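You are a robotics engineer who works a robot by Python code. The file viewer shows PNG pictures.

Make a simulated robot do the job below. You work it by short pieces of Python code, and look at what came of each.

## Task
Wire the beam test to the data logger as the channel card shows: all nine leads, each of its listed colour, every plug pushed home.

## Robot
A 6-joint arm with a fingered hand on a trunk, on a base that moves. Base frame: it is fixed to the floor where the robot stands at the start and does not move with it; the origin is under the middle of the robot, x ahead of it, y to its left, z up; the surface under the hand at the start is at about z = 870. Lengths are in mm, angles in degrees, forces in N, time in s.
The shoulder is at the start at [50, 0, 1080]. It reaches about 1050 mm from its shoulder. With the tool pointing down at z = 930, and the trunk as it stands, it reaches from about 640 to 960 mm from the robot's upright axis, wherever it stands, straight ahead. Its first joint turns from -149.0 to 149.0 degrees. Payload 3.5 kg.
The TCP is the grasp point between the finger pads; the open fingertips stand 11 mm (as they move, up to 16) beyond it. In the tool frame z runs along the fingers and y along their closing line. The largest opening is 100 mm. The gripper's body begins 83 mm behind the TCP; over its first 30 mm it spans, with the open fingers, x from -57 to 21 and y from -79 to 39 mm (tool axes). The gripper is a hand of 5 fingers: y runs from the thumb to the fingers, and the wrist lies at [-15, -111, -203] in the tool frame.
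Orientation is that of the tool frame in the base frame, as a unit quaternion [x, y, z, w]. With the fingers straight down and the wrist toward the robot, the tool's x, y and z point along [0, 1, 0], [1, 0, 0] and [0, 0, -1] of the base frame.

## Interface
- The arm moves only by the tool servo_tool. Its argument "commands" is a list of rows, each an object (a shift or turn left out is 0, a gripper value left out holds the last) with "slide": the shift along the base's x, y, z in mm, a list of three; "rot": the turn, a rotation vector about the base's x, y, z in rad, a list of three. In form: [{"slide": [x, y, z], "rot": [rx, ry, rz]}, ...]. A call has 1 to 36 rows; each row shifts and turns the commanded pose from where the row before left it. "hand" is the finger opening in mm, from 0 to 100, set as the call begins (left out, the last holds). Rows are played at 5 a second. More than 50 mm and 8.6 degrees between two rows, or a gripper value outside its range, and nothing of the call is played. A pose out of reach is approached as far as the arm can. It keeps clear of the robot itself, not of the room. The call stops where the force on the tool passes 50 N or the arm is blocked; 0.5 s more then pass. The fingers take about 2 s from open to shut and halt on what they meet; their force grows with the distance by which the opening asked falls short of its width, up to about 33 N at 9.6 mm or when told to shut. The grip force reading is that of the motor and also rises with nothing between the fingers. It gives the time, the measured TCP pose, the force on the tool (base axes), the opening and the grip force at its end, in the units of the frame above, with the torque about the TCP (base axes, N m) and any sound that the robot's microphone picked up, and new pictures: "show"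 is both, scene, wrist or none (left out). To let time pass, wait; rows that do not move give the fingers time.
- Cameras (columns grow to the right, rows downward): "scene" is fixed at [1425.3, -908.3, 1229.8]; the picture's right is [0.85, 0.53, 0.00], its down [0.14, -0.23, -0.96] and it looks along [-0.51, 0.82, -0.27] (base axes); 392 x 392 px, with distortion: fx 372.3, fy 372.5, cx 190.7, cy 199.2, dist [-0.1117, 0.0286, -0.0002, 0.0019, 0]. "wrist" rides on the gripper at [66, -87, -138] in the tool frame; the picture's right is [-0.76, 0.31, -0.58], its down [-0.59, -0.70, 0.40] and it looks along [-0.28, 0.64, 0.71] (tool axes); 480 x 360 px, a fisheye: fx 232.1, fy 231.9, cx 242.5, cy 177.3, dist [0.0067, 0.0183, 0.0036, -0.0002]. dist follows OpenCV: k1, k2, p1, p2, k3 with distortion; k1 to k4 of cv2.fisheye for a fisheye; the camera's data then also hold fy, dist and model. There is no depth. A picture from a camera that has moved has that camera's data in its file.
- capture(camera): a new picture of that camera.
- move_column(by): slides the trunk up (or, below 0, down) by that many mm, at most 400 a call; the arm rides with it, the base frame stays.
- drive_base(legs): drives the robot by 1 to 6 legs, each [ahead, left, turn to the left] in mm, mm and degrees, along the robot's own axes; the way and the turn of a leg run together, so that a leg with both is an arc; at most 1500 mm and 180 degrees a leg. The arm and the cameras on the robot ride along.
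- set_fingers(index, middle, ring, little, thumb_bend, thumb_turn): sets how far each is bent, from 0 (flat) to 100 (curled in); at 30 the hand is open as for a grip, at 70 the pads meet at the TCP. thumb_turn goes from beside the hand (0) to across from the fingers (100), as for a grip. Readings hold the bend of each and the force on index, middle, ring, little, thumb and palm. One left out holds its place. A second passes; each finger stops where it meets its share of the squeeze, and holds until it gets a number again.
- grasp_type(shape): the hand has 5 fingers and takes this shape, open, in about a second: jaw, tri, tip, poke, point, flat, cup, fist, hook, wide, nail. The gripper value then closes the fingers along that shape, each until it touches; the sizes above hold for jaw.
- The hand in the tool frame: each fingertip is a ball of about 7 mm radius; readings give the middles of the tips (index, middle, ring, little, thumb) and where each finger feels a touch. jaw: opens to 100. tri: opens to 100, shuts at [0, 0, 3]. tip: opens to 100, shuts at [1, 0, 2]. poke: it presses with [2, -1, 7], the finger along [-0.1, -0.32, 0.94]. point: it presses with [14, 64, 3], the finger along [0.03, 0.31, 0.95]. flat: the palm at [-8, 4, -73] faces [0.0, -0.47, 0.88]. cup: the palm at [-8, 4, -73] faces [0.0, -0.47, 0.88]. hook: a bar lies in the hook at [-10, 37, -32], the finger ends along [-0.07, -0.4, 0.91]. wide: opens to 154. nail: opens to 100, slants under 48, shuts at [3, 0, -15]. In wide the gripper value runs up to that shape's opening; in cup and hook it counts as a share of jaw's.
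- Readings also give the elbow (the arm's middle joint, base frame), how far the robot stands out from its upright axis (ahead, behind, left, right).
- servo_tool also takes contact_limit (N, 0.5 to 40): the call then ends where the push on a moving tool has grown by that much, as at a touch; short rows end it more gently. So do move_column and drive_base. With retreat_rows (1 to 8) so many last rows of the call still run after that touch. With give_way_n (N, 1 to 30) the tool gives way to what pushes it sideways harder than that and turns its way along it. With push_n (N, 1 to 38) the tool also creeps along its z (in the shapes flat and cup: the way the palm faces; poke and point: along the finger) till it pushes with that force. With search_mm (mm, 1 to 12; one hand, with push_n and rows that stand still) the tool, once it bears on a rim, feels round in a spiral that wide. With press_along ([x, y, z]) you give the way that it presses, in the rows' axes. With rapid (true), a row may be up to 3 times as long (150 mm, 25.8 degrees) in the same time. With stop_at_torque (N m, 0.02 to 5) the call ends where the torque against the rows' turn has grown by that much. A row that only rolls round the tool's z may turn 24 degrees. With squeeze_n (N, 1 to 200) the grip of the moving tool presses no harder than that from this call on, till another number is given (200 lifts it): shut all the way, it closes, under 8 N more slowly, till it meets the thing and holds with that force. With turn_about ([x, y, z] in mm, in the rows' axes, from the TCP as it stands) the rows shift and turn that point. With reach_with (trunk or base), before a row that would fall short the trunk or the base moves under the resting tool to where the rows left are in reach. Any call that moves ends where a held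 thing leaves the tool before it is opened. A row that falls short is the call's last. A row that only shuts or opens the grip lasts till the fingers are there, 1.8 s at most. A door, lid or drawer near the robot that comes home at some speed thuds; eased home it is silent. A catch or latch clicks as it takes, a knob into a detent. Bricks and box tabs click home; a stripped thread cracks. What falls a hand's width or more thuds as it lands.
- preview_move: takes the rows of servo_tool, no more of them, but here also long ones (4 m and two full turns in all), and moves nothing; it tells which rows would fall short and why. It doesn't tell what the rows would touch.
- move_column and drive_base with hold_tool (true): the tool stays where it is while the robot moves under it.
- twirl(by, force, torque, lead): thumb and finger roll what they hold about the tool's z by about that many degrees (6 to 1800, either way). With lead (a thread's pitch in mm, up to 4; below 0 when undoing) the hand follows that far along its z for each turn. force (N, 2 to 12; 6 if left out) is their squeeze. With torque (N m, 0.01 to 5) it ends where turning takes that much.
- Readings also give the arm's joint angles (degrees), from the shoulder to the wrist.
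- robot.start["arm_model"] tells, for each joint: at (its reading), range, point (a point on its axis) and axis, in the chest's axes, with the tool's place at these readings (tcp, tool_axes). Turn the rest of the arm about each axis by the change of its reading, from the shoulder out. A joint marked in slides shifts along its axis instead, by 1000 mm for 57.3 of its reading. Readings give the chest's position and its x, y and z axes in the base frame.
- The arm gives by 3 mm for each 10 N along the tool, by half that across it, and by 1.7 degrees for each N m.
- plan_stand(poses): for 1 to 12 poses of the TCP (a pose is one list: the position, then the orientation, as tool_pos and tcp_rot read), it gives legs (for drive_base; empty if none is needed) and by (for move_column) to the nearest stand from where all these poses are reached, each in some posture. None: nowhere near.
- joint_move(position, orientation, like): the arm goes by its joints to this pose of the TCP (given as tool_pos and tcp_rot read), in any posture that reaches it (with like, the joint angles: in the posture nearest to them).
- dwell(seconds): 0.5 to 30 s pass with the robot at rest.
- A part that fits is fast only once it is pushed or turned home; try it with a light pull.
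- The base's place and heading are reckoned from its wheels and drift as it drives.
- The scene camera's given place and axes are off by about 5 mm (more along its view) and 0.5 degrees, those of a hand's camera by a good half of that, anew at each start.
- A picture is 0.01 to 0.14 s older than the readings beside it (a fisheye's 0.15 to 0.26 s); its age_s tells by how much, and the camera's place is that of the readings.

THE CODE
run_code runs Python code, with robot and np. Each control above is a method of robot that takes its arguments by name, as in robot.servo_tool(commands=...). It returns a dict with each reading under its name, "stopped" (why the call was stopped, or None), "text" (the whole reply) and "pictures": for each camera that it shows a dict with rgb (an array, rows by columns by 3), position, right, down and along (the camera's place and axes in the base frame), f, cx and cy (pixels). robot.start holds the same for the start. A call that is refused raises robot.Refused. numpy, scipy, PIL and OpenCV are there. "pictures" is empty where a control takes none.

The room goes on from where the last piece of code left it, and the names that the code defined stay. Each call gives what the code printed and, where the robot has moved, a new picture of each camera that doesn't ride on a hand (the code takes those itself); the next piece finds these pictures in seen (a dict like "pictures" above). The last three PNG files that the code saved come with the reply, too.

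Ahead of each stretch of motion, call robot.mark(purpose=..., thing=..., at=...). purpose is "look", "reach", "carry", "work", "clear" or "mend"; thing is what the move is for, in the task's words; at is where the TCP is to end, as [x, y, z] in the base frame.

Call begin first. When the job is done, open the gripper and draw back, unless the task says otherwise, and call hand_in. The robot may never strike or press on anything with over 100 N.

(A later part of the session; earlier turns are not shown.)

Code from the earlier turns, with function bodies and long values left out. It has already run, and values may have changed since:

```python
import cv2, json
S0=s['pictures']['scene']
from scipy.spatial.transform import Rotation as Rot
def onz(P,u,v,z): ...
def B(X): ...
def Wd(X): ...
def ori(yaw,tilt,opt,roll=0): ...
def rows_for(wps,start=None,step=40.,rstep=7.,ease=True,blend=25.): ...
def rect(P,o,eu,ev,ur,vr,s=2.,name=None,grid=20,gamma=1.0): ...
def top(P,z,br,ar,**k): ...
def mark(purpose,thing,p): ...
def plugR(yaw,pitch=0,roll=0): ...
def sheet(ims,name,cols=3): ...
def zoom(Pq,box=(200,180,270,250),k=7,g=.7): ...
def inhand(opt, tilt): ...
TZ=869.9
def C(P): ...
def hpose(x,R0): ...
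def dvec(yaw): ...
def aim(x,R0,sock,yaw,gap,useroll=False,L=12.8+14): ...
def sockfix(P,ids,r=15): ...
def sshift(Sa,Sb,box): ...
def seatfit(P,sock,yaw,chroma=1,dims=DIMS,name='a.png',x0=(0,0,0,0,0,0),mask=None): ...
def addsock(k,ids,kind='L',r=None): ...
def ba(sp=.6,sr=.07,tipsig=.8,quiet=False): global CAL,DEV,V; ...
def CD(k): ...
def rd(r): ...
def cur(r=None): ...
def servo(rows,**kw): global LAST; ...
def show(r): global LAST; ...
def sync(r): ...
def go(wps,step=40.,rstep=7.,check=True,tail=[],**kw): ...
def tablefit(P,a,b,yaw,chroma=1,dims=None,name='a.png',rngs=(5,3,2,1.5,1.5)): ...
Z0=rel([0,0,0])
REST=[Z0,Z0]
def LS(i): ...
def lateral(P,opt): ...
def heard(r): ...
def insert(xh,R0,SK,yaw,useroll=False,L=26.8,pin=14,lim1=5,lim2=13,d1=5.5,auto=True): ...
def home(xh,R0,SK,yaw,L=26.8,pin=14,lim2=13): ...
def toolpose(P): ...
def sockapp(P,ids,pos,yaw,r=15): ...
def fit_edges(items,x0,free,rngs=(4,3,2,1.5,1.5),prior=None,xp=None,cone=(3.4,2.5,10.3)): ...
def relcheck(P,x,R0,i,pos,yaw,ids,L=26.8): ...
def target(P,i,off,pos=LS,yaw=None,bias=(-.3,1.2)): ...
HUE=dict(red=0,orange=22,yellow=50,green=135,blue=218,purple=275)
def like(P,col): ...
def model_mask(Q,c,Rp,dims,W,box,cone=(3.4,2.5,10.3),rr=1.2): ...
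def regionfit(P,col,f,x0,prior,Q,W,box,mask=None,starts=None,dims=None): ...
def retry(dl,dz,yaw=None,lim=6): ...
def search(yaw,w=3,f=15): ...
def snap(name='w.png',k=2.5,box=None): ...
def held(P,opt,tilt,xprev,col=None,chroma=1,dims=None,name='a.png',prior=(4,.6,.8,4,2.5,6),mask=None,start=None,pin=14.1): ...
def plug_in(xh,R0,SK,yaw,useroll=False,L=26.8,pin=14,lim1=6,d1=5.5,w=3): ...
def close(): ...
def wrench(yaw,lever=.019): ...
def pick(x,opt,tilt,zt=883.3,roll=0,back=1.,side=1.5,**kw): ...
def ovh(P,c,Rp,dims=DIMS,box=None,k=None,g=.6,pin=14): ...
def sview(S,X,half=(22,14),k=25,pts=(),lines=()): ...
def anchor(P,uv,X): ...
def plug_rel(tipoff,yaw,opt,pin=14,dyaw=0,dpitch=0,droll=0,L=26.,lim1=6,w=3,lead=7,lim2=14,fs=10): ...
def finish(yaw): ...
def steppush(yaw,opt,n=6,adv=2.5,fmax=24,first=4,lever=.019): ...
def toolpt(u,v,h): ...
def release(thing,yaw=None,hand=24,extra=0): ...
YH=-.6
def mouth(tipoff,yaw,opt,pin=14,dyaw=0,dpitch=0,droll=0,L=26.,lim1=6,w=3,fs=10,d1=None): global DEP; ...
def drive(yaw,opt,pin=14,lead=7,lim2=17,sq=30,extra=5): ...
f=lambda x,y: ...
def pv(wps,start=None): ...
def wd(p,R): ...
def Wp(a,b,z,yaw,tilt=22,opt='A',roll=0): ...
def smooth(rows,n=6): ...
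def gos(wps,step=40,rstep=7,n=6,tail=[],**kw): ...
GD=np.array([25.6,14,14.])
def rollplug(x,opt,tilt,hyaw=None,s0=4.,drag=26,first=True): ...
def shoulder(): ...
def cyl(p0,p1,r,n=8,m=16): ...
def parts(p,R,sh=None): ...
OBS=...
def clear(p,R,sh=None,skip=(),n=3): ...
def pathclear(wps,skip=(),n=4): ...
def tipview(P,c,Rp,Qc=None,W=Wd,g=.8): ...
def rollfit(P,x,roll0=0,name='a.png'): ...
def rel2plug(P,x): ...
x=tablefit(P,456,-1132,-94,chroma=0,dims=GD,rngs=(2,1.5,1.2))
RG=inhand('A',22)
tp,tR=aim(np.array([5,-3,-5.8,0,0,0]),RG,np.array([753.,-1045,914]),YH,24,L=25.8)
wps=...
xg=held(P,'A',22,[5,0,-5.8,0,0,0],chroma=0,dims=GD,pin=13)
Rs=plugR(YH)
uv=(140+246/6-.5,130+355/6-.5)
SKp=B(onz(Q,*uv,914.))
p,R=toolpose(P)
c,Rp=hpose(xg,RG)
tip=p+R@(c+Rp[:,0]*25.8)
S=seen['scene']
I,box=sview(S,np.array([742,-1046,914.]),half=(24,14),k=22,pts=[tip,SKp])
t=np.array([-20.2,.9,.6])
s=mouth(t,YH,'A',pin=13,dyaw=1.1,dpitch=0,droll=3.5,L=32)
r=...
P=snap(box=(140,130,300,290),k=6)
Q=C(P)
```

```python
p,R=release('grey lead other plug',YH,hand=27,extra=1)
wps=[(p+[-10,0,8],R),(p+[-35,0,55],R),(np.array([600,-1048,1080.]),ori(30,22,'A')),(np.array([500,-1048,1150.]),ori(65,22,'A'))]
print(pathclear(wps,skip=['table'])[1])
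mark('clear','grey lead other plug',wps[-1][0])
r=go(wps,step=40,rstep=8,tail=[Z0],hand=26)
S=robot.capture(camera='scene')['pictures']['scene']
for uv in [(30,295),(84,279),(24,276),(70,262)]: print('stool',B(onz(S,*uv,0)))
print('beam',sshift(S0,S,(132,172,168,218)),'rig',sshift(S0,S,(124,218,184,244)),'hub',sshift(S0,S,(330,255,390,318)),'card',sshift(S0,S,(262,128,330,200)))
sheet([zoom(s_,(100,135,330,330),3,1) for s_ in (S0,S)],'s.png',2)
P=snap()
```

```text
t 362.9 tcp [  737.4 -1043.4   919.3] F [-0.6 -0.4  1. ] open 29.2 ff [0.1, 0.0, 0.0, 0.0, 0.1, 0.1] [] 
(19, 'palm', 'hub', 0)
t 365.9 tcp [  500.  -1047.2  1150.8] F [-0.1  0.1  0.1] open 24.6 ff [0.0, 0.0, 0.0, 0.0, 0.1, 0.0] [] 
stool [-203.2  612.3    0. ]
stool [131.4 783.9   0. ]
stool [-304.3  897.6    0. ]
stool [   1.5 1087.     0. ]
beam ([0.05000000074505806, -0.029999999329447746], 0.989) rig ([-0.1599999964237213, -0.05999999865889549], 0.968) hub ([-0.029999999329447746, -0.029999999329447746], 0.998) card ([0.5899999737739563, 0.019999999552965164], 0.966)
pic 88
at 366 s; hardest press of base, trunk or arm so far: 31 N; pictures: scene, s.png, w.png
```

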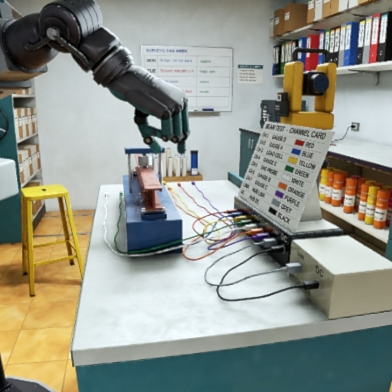

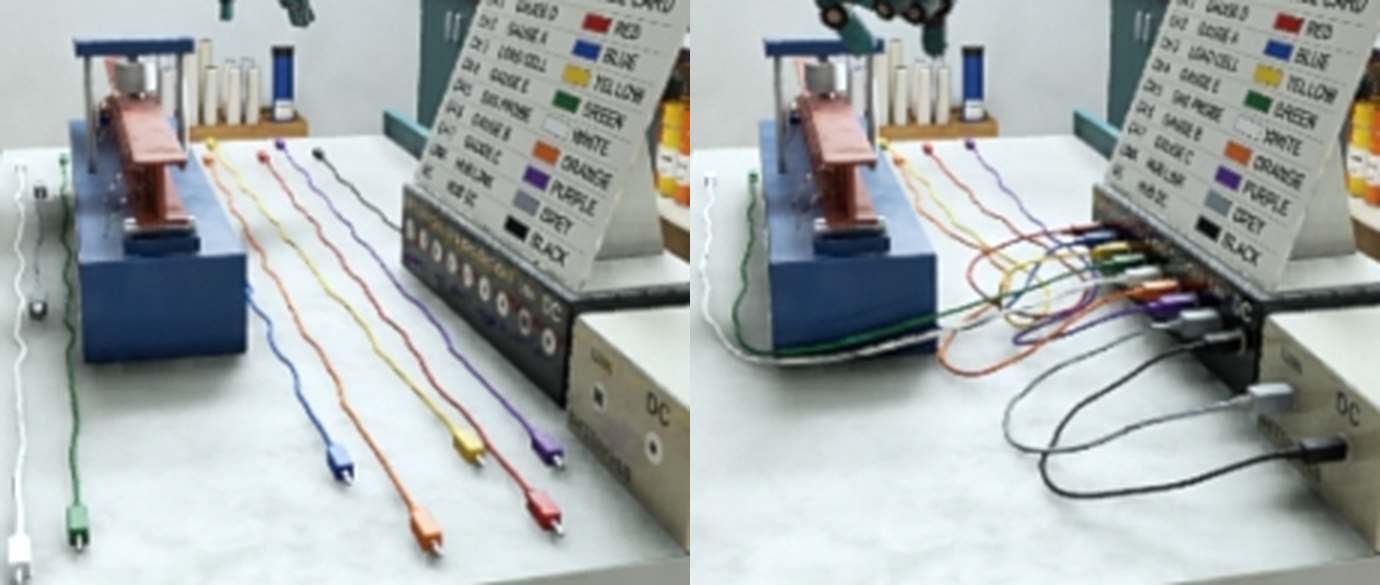

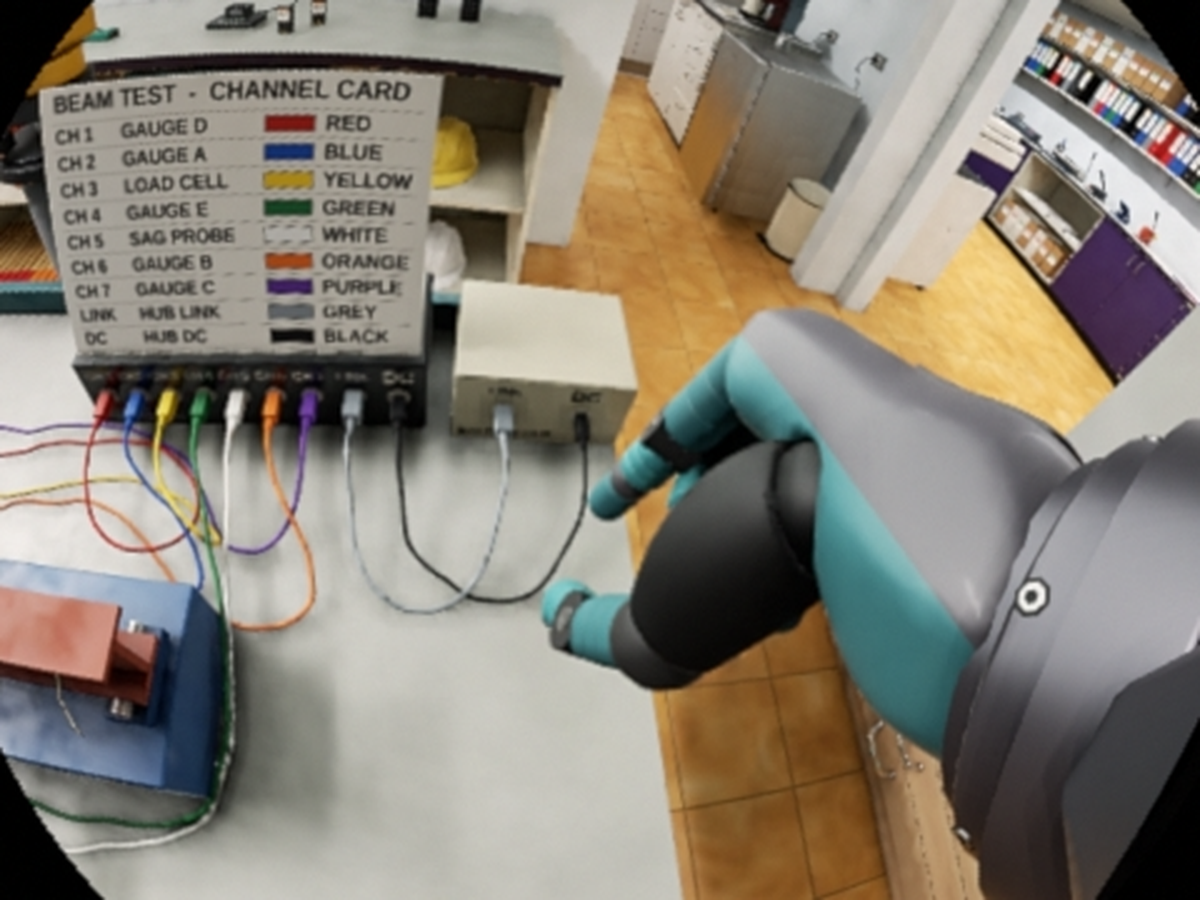

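```python
print('logger',sshift(S0,S,(290,232,345,248)),sshift(S0,S,(234,190,245,225)))
sh=shoulder();dv=np.array([-115,-12,0])-np.r_[sh[:2],0];print(dv)
mark('reach','green lead plug',cur()[0]+dv)
r=robot.drive_base(legs=[[float(v) for v in Wd(dv)[:2]]+[0]]);sync(r);print(shoulder(),r['robot x, y, heading'],r['joint angles'])
P=snap();Q=C(P)
top(Q,TZ+5,(-40,-560),(800,320),s=2.2,name='a.png',grid=20)
```

```text
logger ([0.09000000357627869, -0.009999999776482582], 0.999) ([-1.0499999523162842, -0.17000000178813934], 0.77)
[-80.1 765.3   0. ]
t 370.6 tcp [ 421.6 -281.5 1151.8] F [ 0.3  0.2 -0.3] open 24.6 ff [0.0, 0.0, 0.0, 0.1, 0.1, 0.1] [] 
[-112.9   -4.9 1211.6] [-127.8, -84.4, -0.7] [-5.9, 103.5, 0.0, 2.0, 26.7, -70.2, -6.3]
pic 89
at 371 s; hardest press of base, trunk or arm so far: 31 N; pictures: scene, w.png, a.png
```

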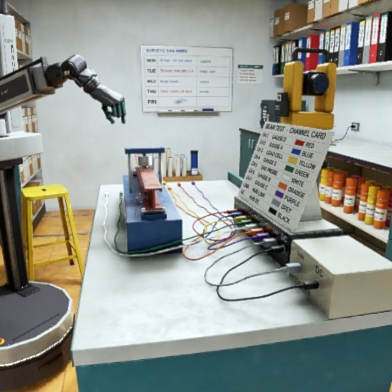

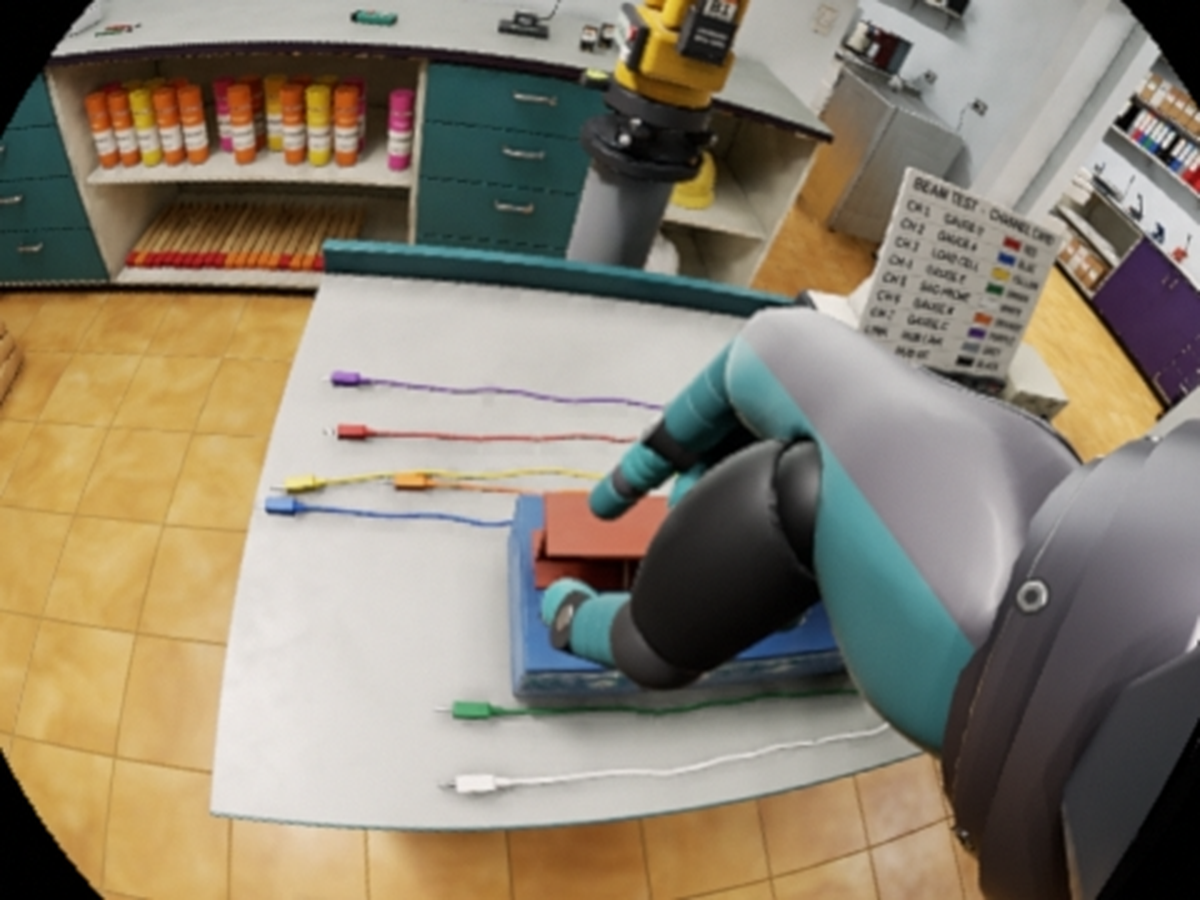

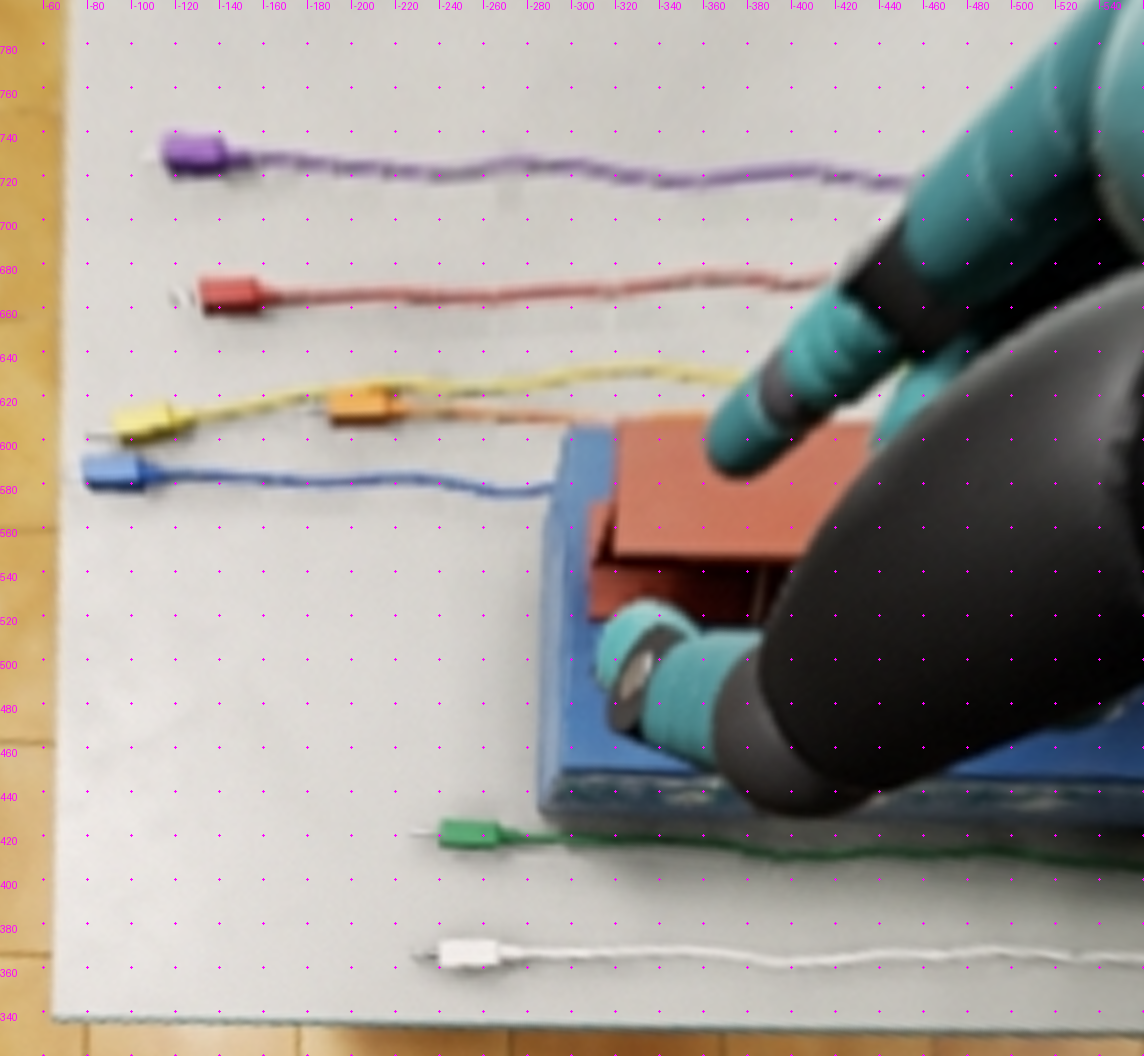

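```python
print('calib',clear(np.array([393.6,-321.3,883.1]),ori(90,22,'A',-5),sh=np.array([-35,-980,1211.]),skip=['table']))
OBS.update(rig=([429,-828,860],[563,-285,951]),beam=([472,-822,951],[515,-290,1023]),frame=([431,-578,951],[560,-537,1085]))
PL={}
for nm,(a_,b_,y_) in dict(green=(420,-254,90),white=(366,-254,91),red=(665,-144,90),purple=(729,-128,88),yellow=(607,-106,102),orange=(615,-203,90),blue=(584,-92,87)).items():
    PL[nm]=tablefit(P,a_,b_,y_,chroma=nm!='white',rngs=(2,1.5,1.2),name=None)
for yw in (80,72,65,58):
    for tl,ro in ((22,0),(22,-5),(15,-5)):
        tg=np.r_[PL['green'][:2],883]-dvec(90)*4+dvec(yw+90)*2;print(yw,tl,ro,clear(tg,ori(yw,tl,'A',ro),skip=['table'],n=2))
```

```text
calib [(3, 'palm', 'rig'), (46, 'palm', 'beam'), (86, 'flange', 'rig')]
plug on bench [ 420.1 -252.7   87.4] 0.1
plug on bench [ 366.7 -252.5   91.4] 0.09
plug on bench [ 665.2 -145.3   86.5] 0.32
plug on bench [ 728.9 -128.9   83.7] 0.22
plug on bench [ 606.9 -106.2   97.2] 0.18
plug on bench [ 615.1 -203.3   86.4] 0.22
plug on bench [585.1 -91.8  87.3] 0.19
80 22 0 [(-16, 'palm', 'rig'), (17, 'palm', 'beam')]
80 22 -5 [(-12, 'palm', 'rig'), (23, 'palm', 'beam')]
80 15 -5 [(-10, 'palm', 'rig'), (24, 'palm', 'beam')]
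72 22 0 [(-10, 'palm', 'rig'), (21, 'palm', 'beam')]
72 22 -5 [(-7, 'palm', 'rig'), (28, 'palm', 'beam')]
72 15 -5 [(-7, 'palm', 'rig'), (26, 'palm', 'beam')]
65 22 0 [(-5, 'palm', 'rig'), (21, 'palm', 'beam')]
65 22 -5 [(-2, 'palm', 'rig'), (28, 'palm', 'beam')]
65 15 -5 [(-4, 'palm', 'rig'), (29, 'palm', 'beam')]
58 22 0 [(-1, 'palm', 'rig'), (23, 'palm', 'beam')]
58 22 -5 [(1, 'palm', 'rig'), (29, 'palm', 'beam')]
58 15 -5 [(1, 'palm', 'rig'), (29, 'palm', 'beam')]
at 371 s; hardest press of base, trunk or arm so far: 31 N; pictures: none, as the robot has not moved
```

```python
YR=-1.0
RSK=dict(A=-341,B=-413,C=-484,LOAD=-555,SAG=-626,D=-697,E=-768)
def RS(k): return np.array([429.5+(RSK[k]+285)*np.tan(np.radians(-YR)),RSK[k],914.])
for k in RSK:
    for tl in (22,30):
        print(k,tl,clear(RS(k)+[-13,3,6],ori(YR-12,tl,'A'),skip=['table'],n=2),wd(RS(k)+[-52,3,6],ori(YR,tl,'A')) if False else round(float(np.linalg.norm(RS(k)+[-52,3,6]+ori(YR,tl,'A')@np.array([-15,-111,-203.])-shoulder()))))
print(clear(np.array([365,-257,883.]),ori(91,30,'A')))
```

```text
A 22 [(10, 'palm', 'rig'), (40, 'palm', 'beam')] 471
A 30 [(11, 'palm', 'rig'), (46, 'palm', 'beam')] 454
B 22 [(10, 'palm', 'rig'), (36, 'cam', 'beam')] 508
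B 30 [(11, 'palm', 'rig'), (47, 'cam', 'beam')] 492
C 22 [(10, 'palm', 'rig'), (32, 'palm', 'frame')] 551
C 30 [(11, 'palm', 'rig'), (38, 'palm', 'frame')] 536
LOAD 22 [(10, 'palm', 'rig'), (24, 'palm', 'frame')] 599
LOAD 30 [(12, 'palm', 'rig'), (27, 'palm', 'frame')] 586
SAG 22 [(-13, 'cam', 'frame'), (7, 'palm', 'frame')] 652
SAG 30 [(-7, 'cam', 'frame'), (10, 'palm', 'frame')] 639
D 22 [(-1, 'cam', 'frame'), (10, 'palm', 'rig')] 707
D 30 [(-1, 'cam', 'frame'), (14, 'palm', 'rig')] 696
E 22 [(11, 'palm', 'rig'), (38, 'cam', 'beam')] 766
E 30 [(14, 'palm', 'rig'), (51, 'cam', 'beam')] 755
[(-1, 'palm', 'table'), (20, 'palm', 'rig'), (64, 'palm', 'beam')]
at 371 s; hardest press of base, trunk or arm so far: 31 N; pictures: none, as the robot has not moved
```

```python
def pre(nm,tilt,via=(),yaw=None,roll=0,hand=24,back=24,z=921,side=0,step=38):
    x=PL[nm];yaw=x[2] if yaw is None else yaw;Rg=ori(yaw,tilt,'A',roll)
    tp=np.r_[x[:2],z]-dvec(x[2])*back+dvec(yaw+90)*side
    wps=list(via)+[(tp,Rg)];pc=pathclear(wps,skip=['table']);print('clear',pc[1])
    assert min(pc[0][3:] or pc[0])>8,pc
    mark('reach',nm+' lead plug',tp)
    r=go(wps,step=step,rstep=8,tail=REST,hand=hand);assert not r['stopped']
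    P=snap(box=(120,120,360,330),k=4)
    x=tablefit(P,*x,chroma=nm!='white',rngs=(4,3,2,1.5));PL[nm]=x
    return P,x
P,x=pre('white',27,via=[(np.array([372,-282,1020.]),ori(85,27,'A'))])
```

```text
clear (21, 'palm', 'rig', 20)
t 372.8 tcp [ 367.4 -277.8  921.1] F [-0.4 -0.  -0.5] open 23.5 ff [0.0, 0.1, 0.1, 0.1, 0.0, 0.0] [] 
pic 90
plug on bench [ 370.6 -255.1   80.8] 0.78
at 373 s; hardest press of base, trunk or arm so far: 31 N; pictures: scene, w.png, a.png
```

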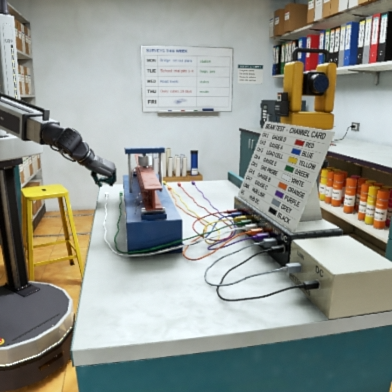

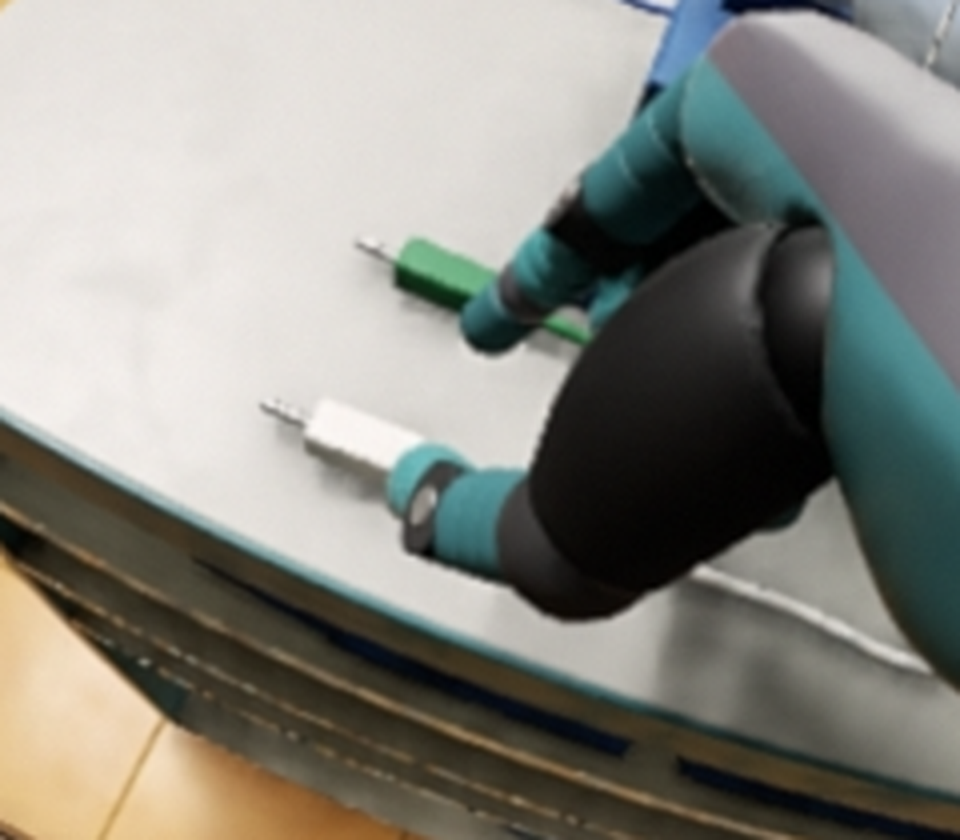

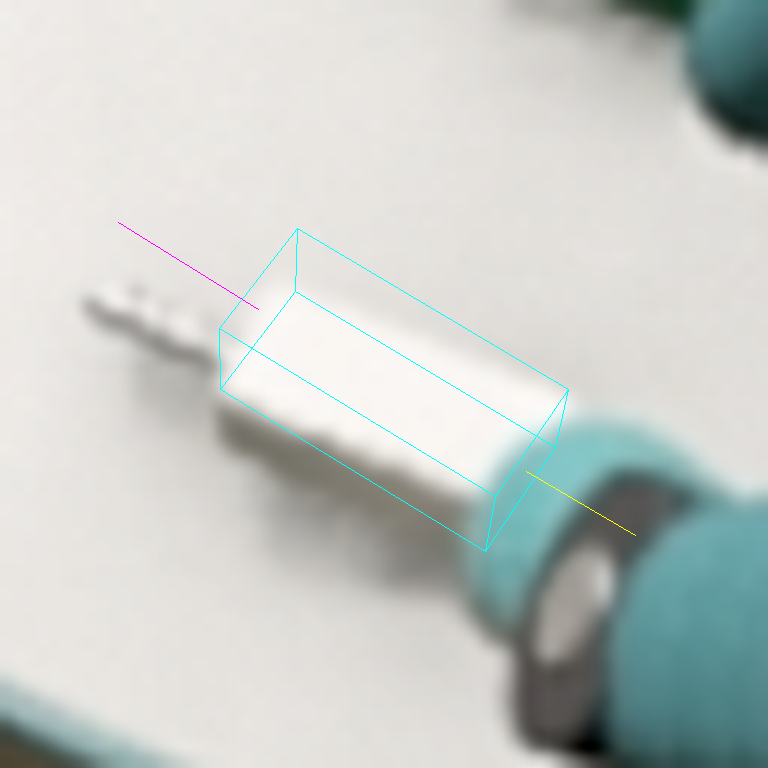

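```python
Q=C(P);top(Q,TZ+5.5,(-215,-285),(395,345),s=12,name='b.png',grid=5,gamma=1.5)
x=tablefit(P,366.5,-254,89,chroma=0,rngs=(1.2,1,1))
```

```text
plug on bench [ 367.5 -256.1   89.4] 0.21
at 373 s; hardest press of base, trunk or arm so far: 31 N; pictures: b.png, a.png
```

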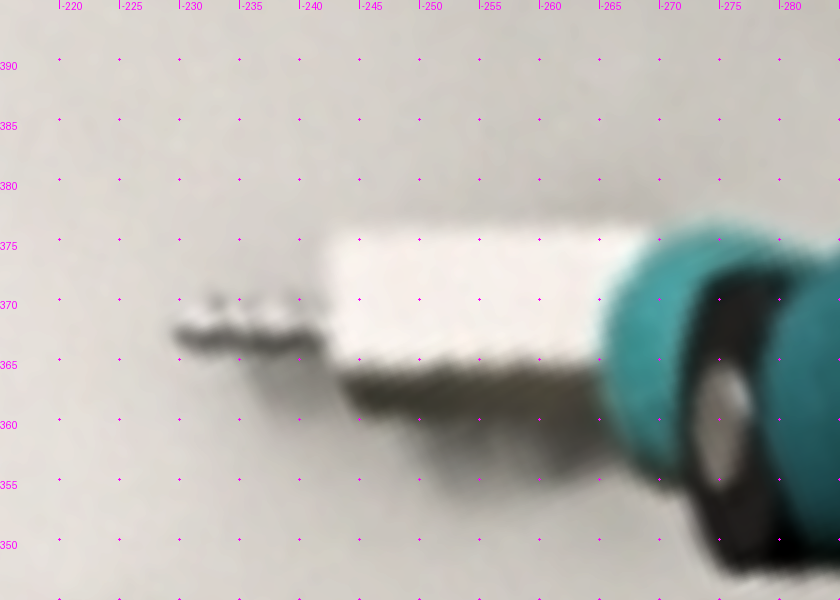

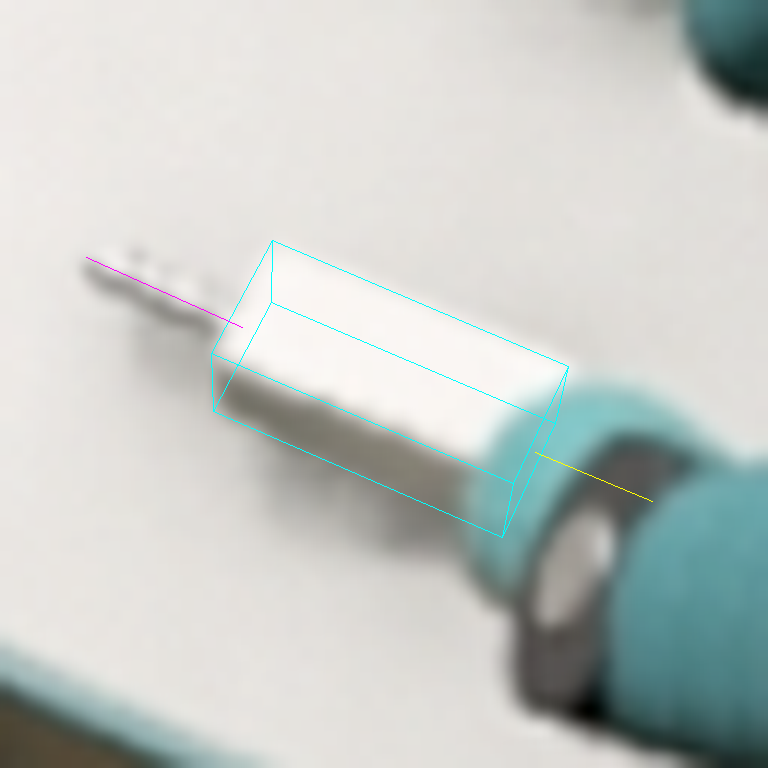

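```python
def aim2(x,R0,sock,yaw,gap,roll=0,L=26.8):
    xx=np.array(x,float);xx[5]=0;c,Rp=hpose(xx,R0);Rt=plugR(yaw,0,roll)@Rp.T
    return sock-dvec(yaw)*gap-Rt@(c+Rp[:,0]*L),Rt
def carry(nm,key,tilt,via,roll=0,gap=20,step=36,rstep=7.5,x0=None):
    global RH,XH,TL,P,Q
    TL=tilt;RH=inhand('A',tilt);tt=LAST['fingertips'];ym=(tt[0][1]+tt[4][1])/2+.7
    XH=np.array([5.5,-ym,-6.3,0,0,0]) if x0 is None else np.array(x0,float)
    tp,tR=aim2(XH,RH,RS(key),YR,gap,roll)
    wps=list(via)+[(tp,tR)];pc=pathclear(wps,skip=['table']);print('clear',pc[1],tp)
    assert min(pc[0][4:])>8,pc
    mark('carry',nm+' lead plug to '+NAME[key],tp)
    r=go(wps,step=step,rstep=rstep,tail=REST);assert not r['stopped']
    P=snap(k=2.2);Q=C(P);print(r['fingertips'][0],r['fingertips'][4],r.get('touch'))
    return P
NAME=dict(A='GAUGE A',B='GAUGE B',C='GAUGE C',D='GAUGE D',E='GAUGE E',LOAD='LOAD CELL',SAG='SAG PROBE')
def measure(nm,key,start=None):
    global XH,TIP,ANG
    XH=held(P,'A',TL,XH,col=nm if nm in HUE else None,chroma=nm!='white',start=start,name='c.png')
    p,R=toolpose(P);c,Rp=hpose(XH,RH);TIP=p+R@(c+Rp[:,0]*26.8);ANG=Rot.from_matrix(plugR(YR).T@R@Rp).as_euler('ZYX',degrees=True)
    cam=B(Q['position']);tz=cam+(TIP-cam)*(914-cam[2])/(TIP[2]-cam[2]);print('tip',TIP,'seen on z914',tz[:2],'ang',ANG,'nominal socket',RS(key)[:2])
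    s=RS(key);b0=round(s[1]/5)*5;rect(Q,[0,0,914],[0,1,0],[1,0,0],(b0+40,b0-40),(445,380),s=13,grid=5,gamma=.75).save('a.png')
mark('reach','white lead plug',[x[0],x[1]-5,883])
r=pick(x,'A',27,zt=883.,back=5,side=1)
p,R=cur()
P=carry('white','SAG',27,[(p+[0,-6,28],R),(np.array([366,-330,965.]),ori(72,27,'A')),(np.array([364,-480,985.]),ori(30,27,'A',-5)),(np.array([362,-600,950.]),ori(2,27,'A',-12))],roll=-14)
measure('white','SAG')
```

```text
t 374.0 tcp [ 367.2 -262.   883. ] F [-0.3 -0.9  1.4] open 23.0 ff [0.1, 0.0, 0.1, 0.1, 1.5, 0.1] [] 
t 376.1 tcp [ 367.3 -262.3  882.7] F [ 0.3 -1.3  0.1] open 6.4 ff [8.8, 0.0, 0.1, 0.0, 9.7, 0.0] [] 
[0.6, 11.6, 3.3] [1.2, -9.1, 2.7] [[0.9, 7.9, 2.3], None, None, None, [-0.4, -5.1, 4.3]]
clear (20, 'palm', 'rig', 0) [ 371.3 -621.7  919.6]
t 379.9 tcp [ 371.  -621.2  919. ] F [-0.4 -0.3  0.6] open 5.9 ff [8.6, 0.0, 0.0, 0.0, 8.7, 0.0] [] 
pic 91
[0.6, 11.6, 3.3] [2.0, -10.1, 3.1] [[0.5, 8.8, 2.8], None, None, None, [1.4, -3.9, 2.3]]
held [ 5.9 -1.8 -6.4 -6.6  0.6  0.4  0.3] tip [32.5 -4.8 -6.1] 0.35
tip [ 403.4 -627.6  914.5] seen on z914 [ 403.5 -628.1] ang [ -6.3  -2.3 -13.6] nominal socket [ 423.5 -626. ]
at 380 s; hardest press of base, trunk or arm so far: 31 N; pictures: scene, w.png, c.png, a.png
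```

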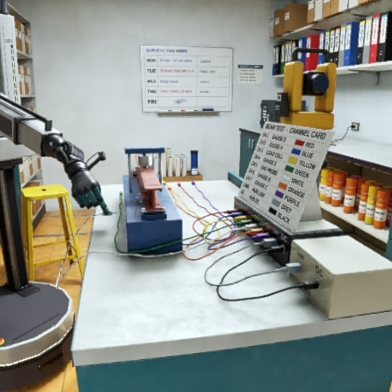

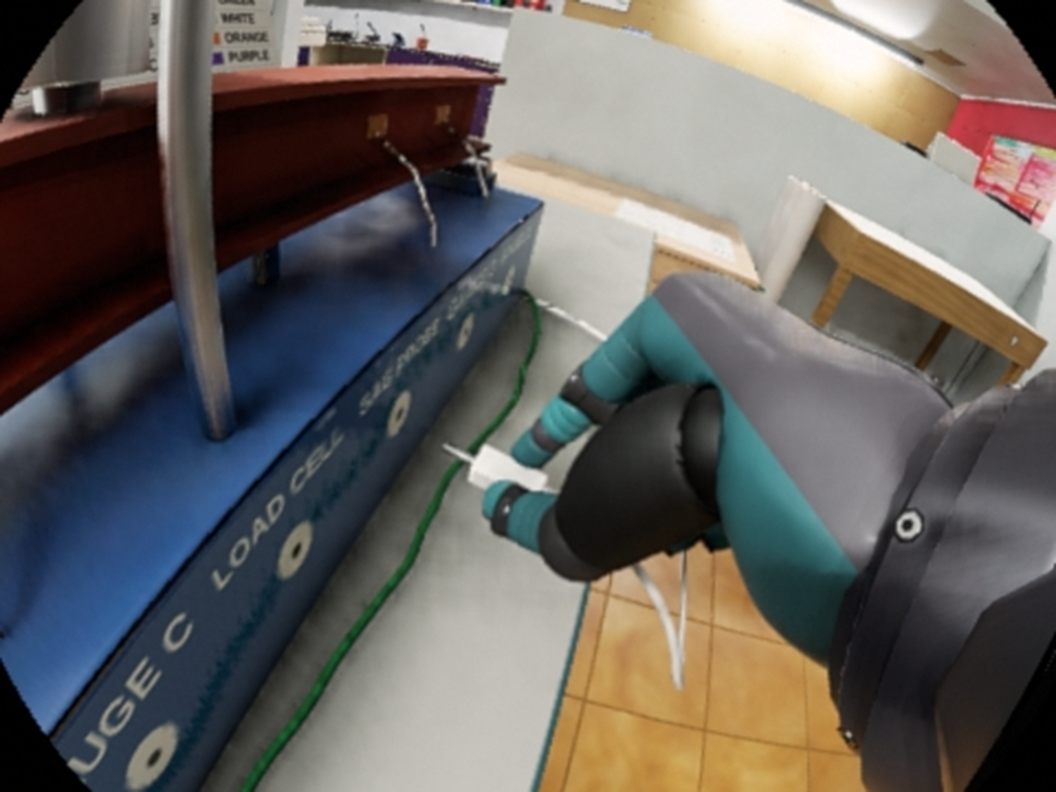

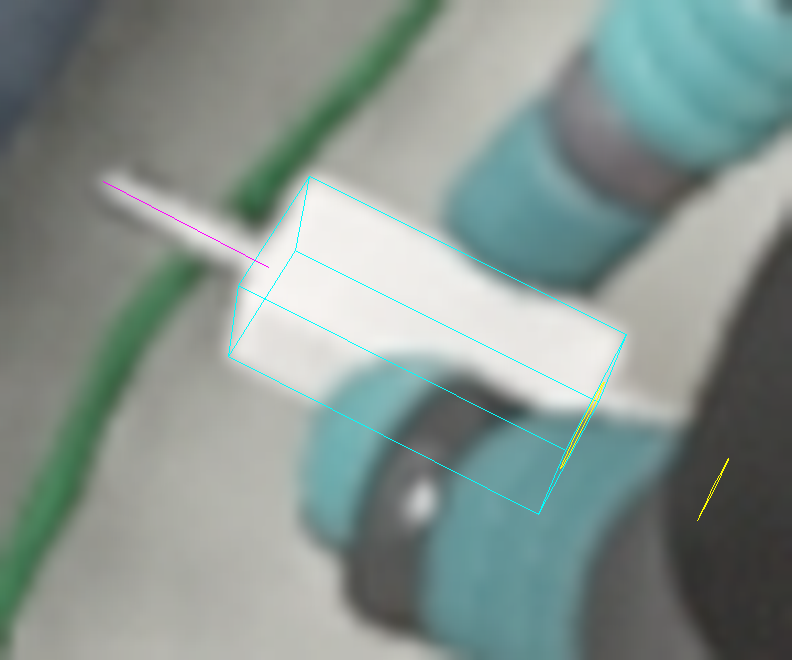

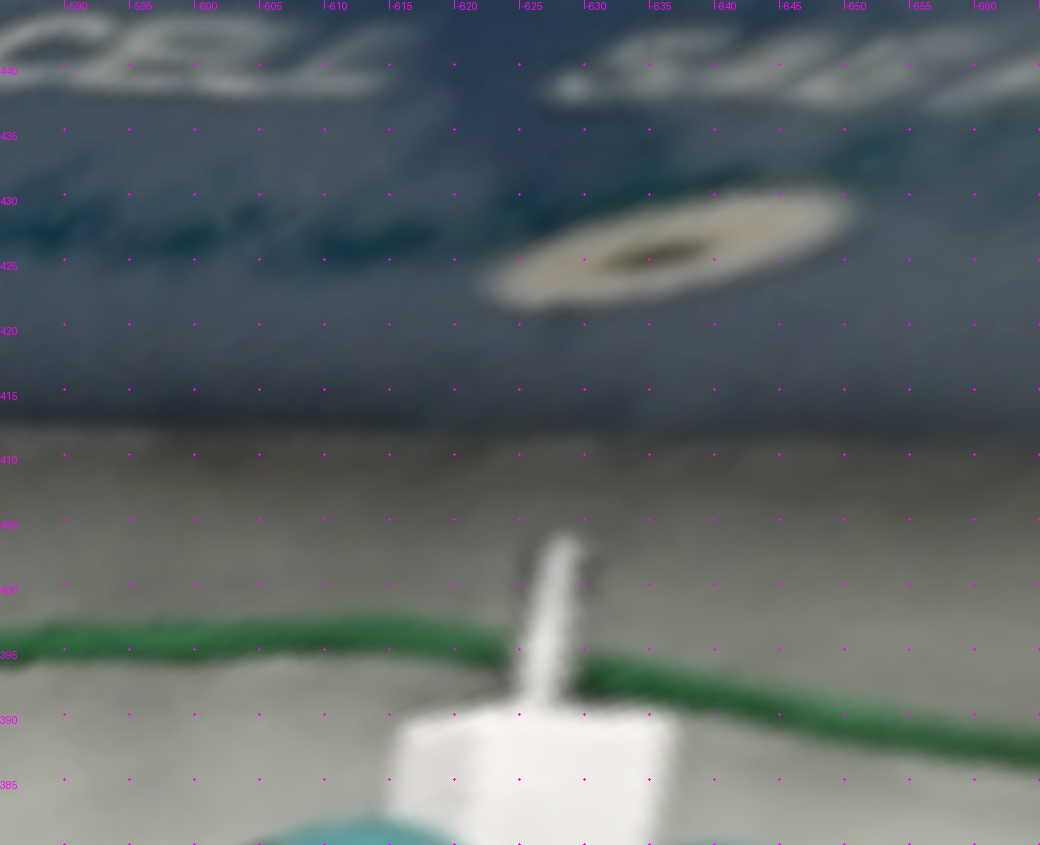

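```python
print(LAST['gripper_force'])
def sockpt(P,key,guess=None):
    Q=C(P);g=RS(key) if guess is None else np.r_[guess,914.]
    s=8.;br=(g[1]+26,g[1]-26);ar=(g[0]+12,g[0]-9)
    A=np.array(rect(Q,[0,0,914],[0,1,0],[1,0,0],br,ar,s=s,grid=0)).astype(float);h,w=A.shape[:2]
    G=A[...,0];lo,hi=np.percentile(G,30),np.percentile(G,97);m=(G>(lo+hi)/2).astype(np.uint8)
    cs,_=cv2.findContours(m,cv2.RETR_EXTERNAL,cv2.CHAIN_APPROX_NONE);c=max(cs,key=cv2.contourArea);(x,y),ax,an=cv2.fitEllipse(c)
    b=br[0]+(br[1]-br[0])*x/(w-1);a=ar[0]+(ar[1]-ar[0])*y/(h-1)
    return np.array([a,b,914.]),np.array(ax)/s
for k,g in (('C',(427,-492)),('LOAD',(426,-564)),('SAG',(425,-636)),('D',(424,-708)),('E',(423,-780))):
    try: print(k,*sockpt(P,k,g))
    except Exception as e: print(k,e)
def align(SK,gap,tipfix=(0,0,0),**kw):
    global P,Q
    Rs=plugR(YR);p,R=toolpose(P);pe,Re=cur();arm=TIP+np.array(tipfix)-p
    dR=Rs@plugR(-ANG[0],ANG[1],0)@Rs.T
    p1=SK-Rs[:,0]*gap-dR@arm+(pe-p)
    r=servo(rows_for([(p1,dR@Re)],step=7,rstep=3)+REST,**kw);show(r)
    P=snap(name=None);Q=C(P)
SK=sockpt(P,'SAG',(425,-636))[0]
mark('work','white lead plug into SAG PROBE',SK+[-18,3,6])
align(SK,7,(0,-.5,0),hand=0,squeeze_n=22)
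measure('white','SAG',start=XH+[0,0,0,0,0,0]);print(sockpt(P,'SAG',SK[:2]))
```

```text
9.4
C [ 428.8 -491.2  914. ] [ 8.8 19.8]
LOAD [ 427.3 -564.1  914. ] [ 7.7 20.7]
SAG [ 425.8 -636.9  914. ] [ 5.9 28.2]
D [ 424.2 -707.4  914. ] [ 4.9 34.8]
E [ 423.1 -779.2  914. ] [ 3.8 53.5]
t 381.8 tcp [ 385.8 -632.4  919.5] F [-0.   0.7 -0.2] open 6.0 ff [9.4, 0.1, 0.0, 0.0, 9.3, 0.0] [] 
pic 92
held [ 5.8 -1.6 -6.3 -6.5  0.6  1.2  0.4] tip [32.4 -4.6 -6. ] 0.34
tip [ 419.1 -636.2  914.5] seen on z914 [ 419.2 -636.7] ang [ -0.3  -0.1 -12.8] nominal socket [ 423.5 -626. ]
(array([ 425.9, -635.9,  914. ]), array([ 5.4, 25.8]))
at 382 s; hardest press of base, trunk or arm so far: 31 N; pictures: scene, c.png, a.png
```

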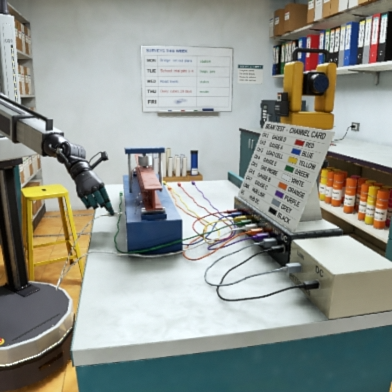

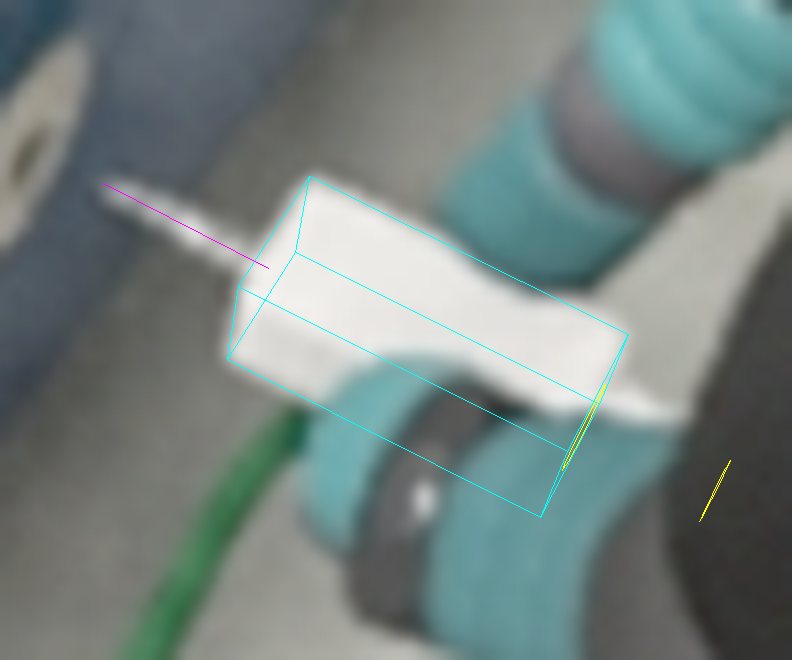

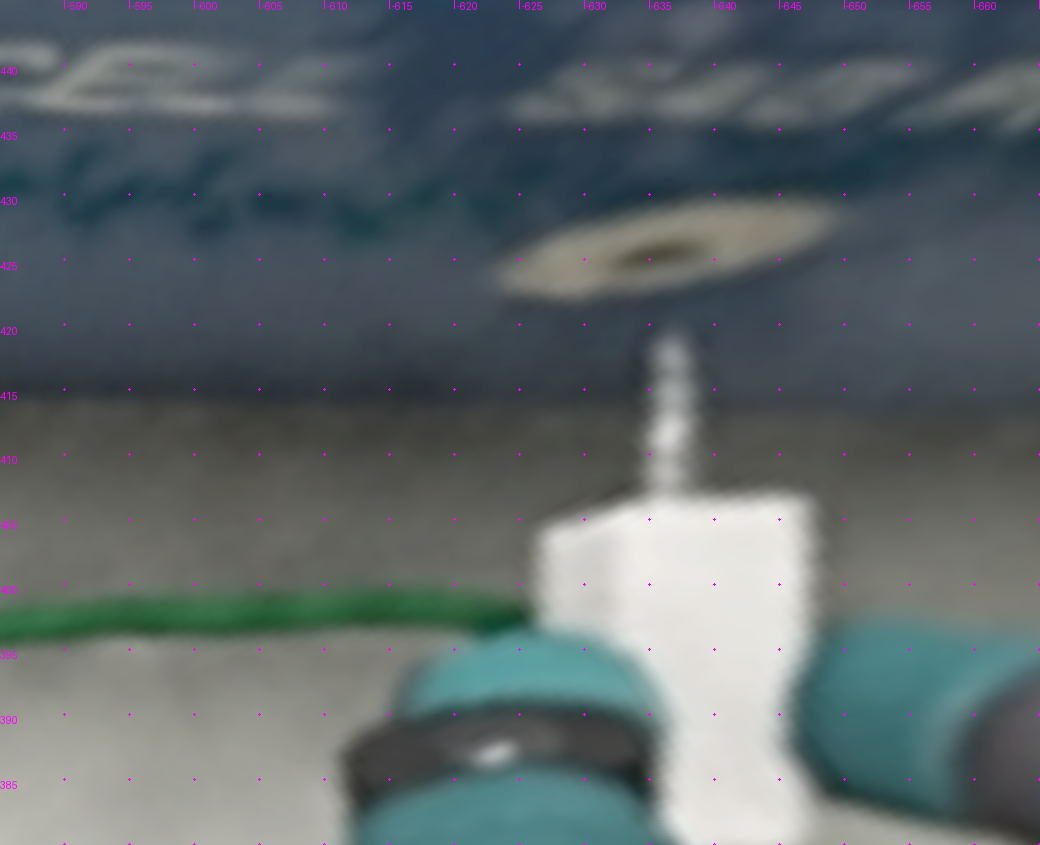

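```python
YR=-1.1
RSK=dict(A=-347,B=-419,C=-491.5,LOAD=-564,SAG=-636,D=-708,E=-780)
def RS(k): return np.array([425.7+(RSK[k]+636)*np.tan(np.radians(-YR)),RSK[k],914.])
OBS.update(rig=([426,-838,860],[563,-288,951]),beam=([472,-832,951],[515,-292,1023]),frame=([430,-584,951],[560,-542,1085]))
p,R=cur();print(clear(p+[28,2,0],plugR(-11)@R,skip=['table']))
s=mouth(np.array([-6.5,-.8,.2]),YR,'A',pin=14,L=32);print(s)
if s=='in':
    ok=drive(YR,'A',pin=14,lead=11,lim2=17,extra=5)
P=snap(box=(140,130,300,290),k=6);Q=C(P)
def seatview(P,key,name='a.png'):
    s=RS(key);b0=round(s[1]/5)*5;rect(C(P),[0,0,914],[0,1,0],[1,0,0],(b0+40,b0-40),(445,380),s=13,grid=5,gamma=.75).save(name)
seatview(P,'SAG')
```

```text
[(2, 'palm', 'rig'), (6, 'palm', 'frame'), (13, 'cam', 'frame')]
t 383.8 tcp [ 395.5 -632.2  918.8] F [-4.2 -3.2  0.4] open 8.7 ff [13.8, 0.0, 0.0, 0.1, 11.4, 0.1] [] 
depth 4.3 side [ 0.2 -0.4]
in
t 386.6 tcp [ 403.8 -633.4  922.7] F [-6.7 -0.6  2.3] open 5.1 ff [28.4, 0.0, 0.0, 0.0, 28.1, 0.1] [] STOP: stopped in row 10: the force on the tool changed by as much as was asked; the commanded po
depth 11.2 [[-6.69, -0.72, 2.3], [-0.02, -0.02, -0.06], [-0.02, -0.01, -0.05]] [0.0, 10.2, 2.8] [-3.9, -0.6, 2.2]
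NO SNAP
pic 93
at 387 s; hardest press of base, trunk or arm so far: 31 N; pictures: scene, w.png, a.png
```

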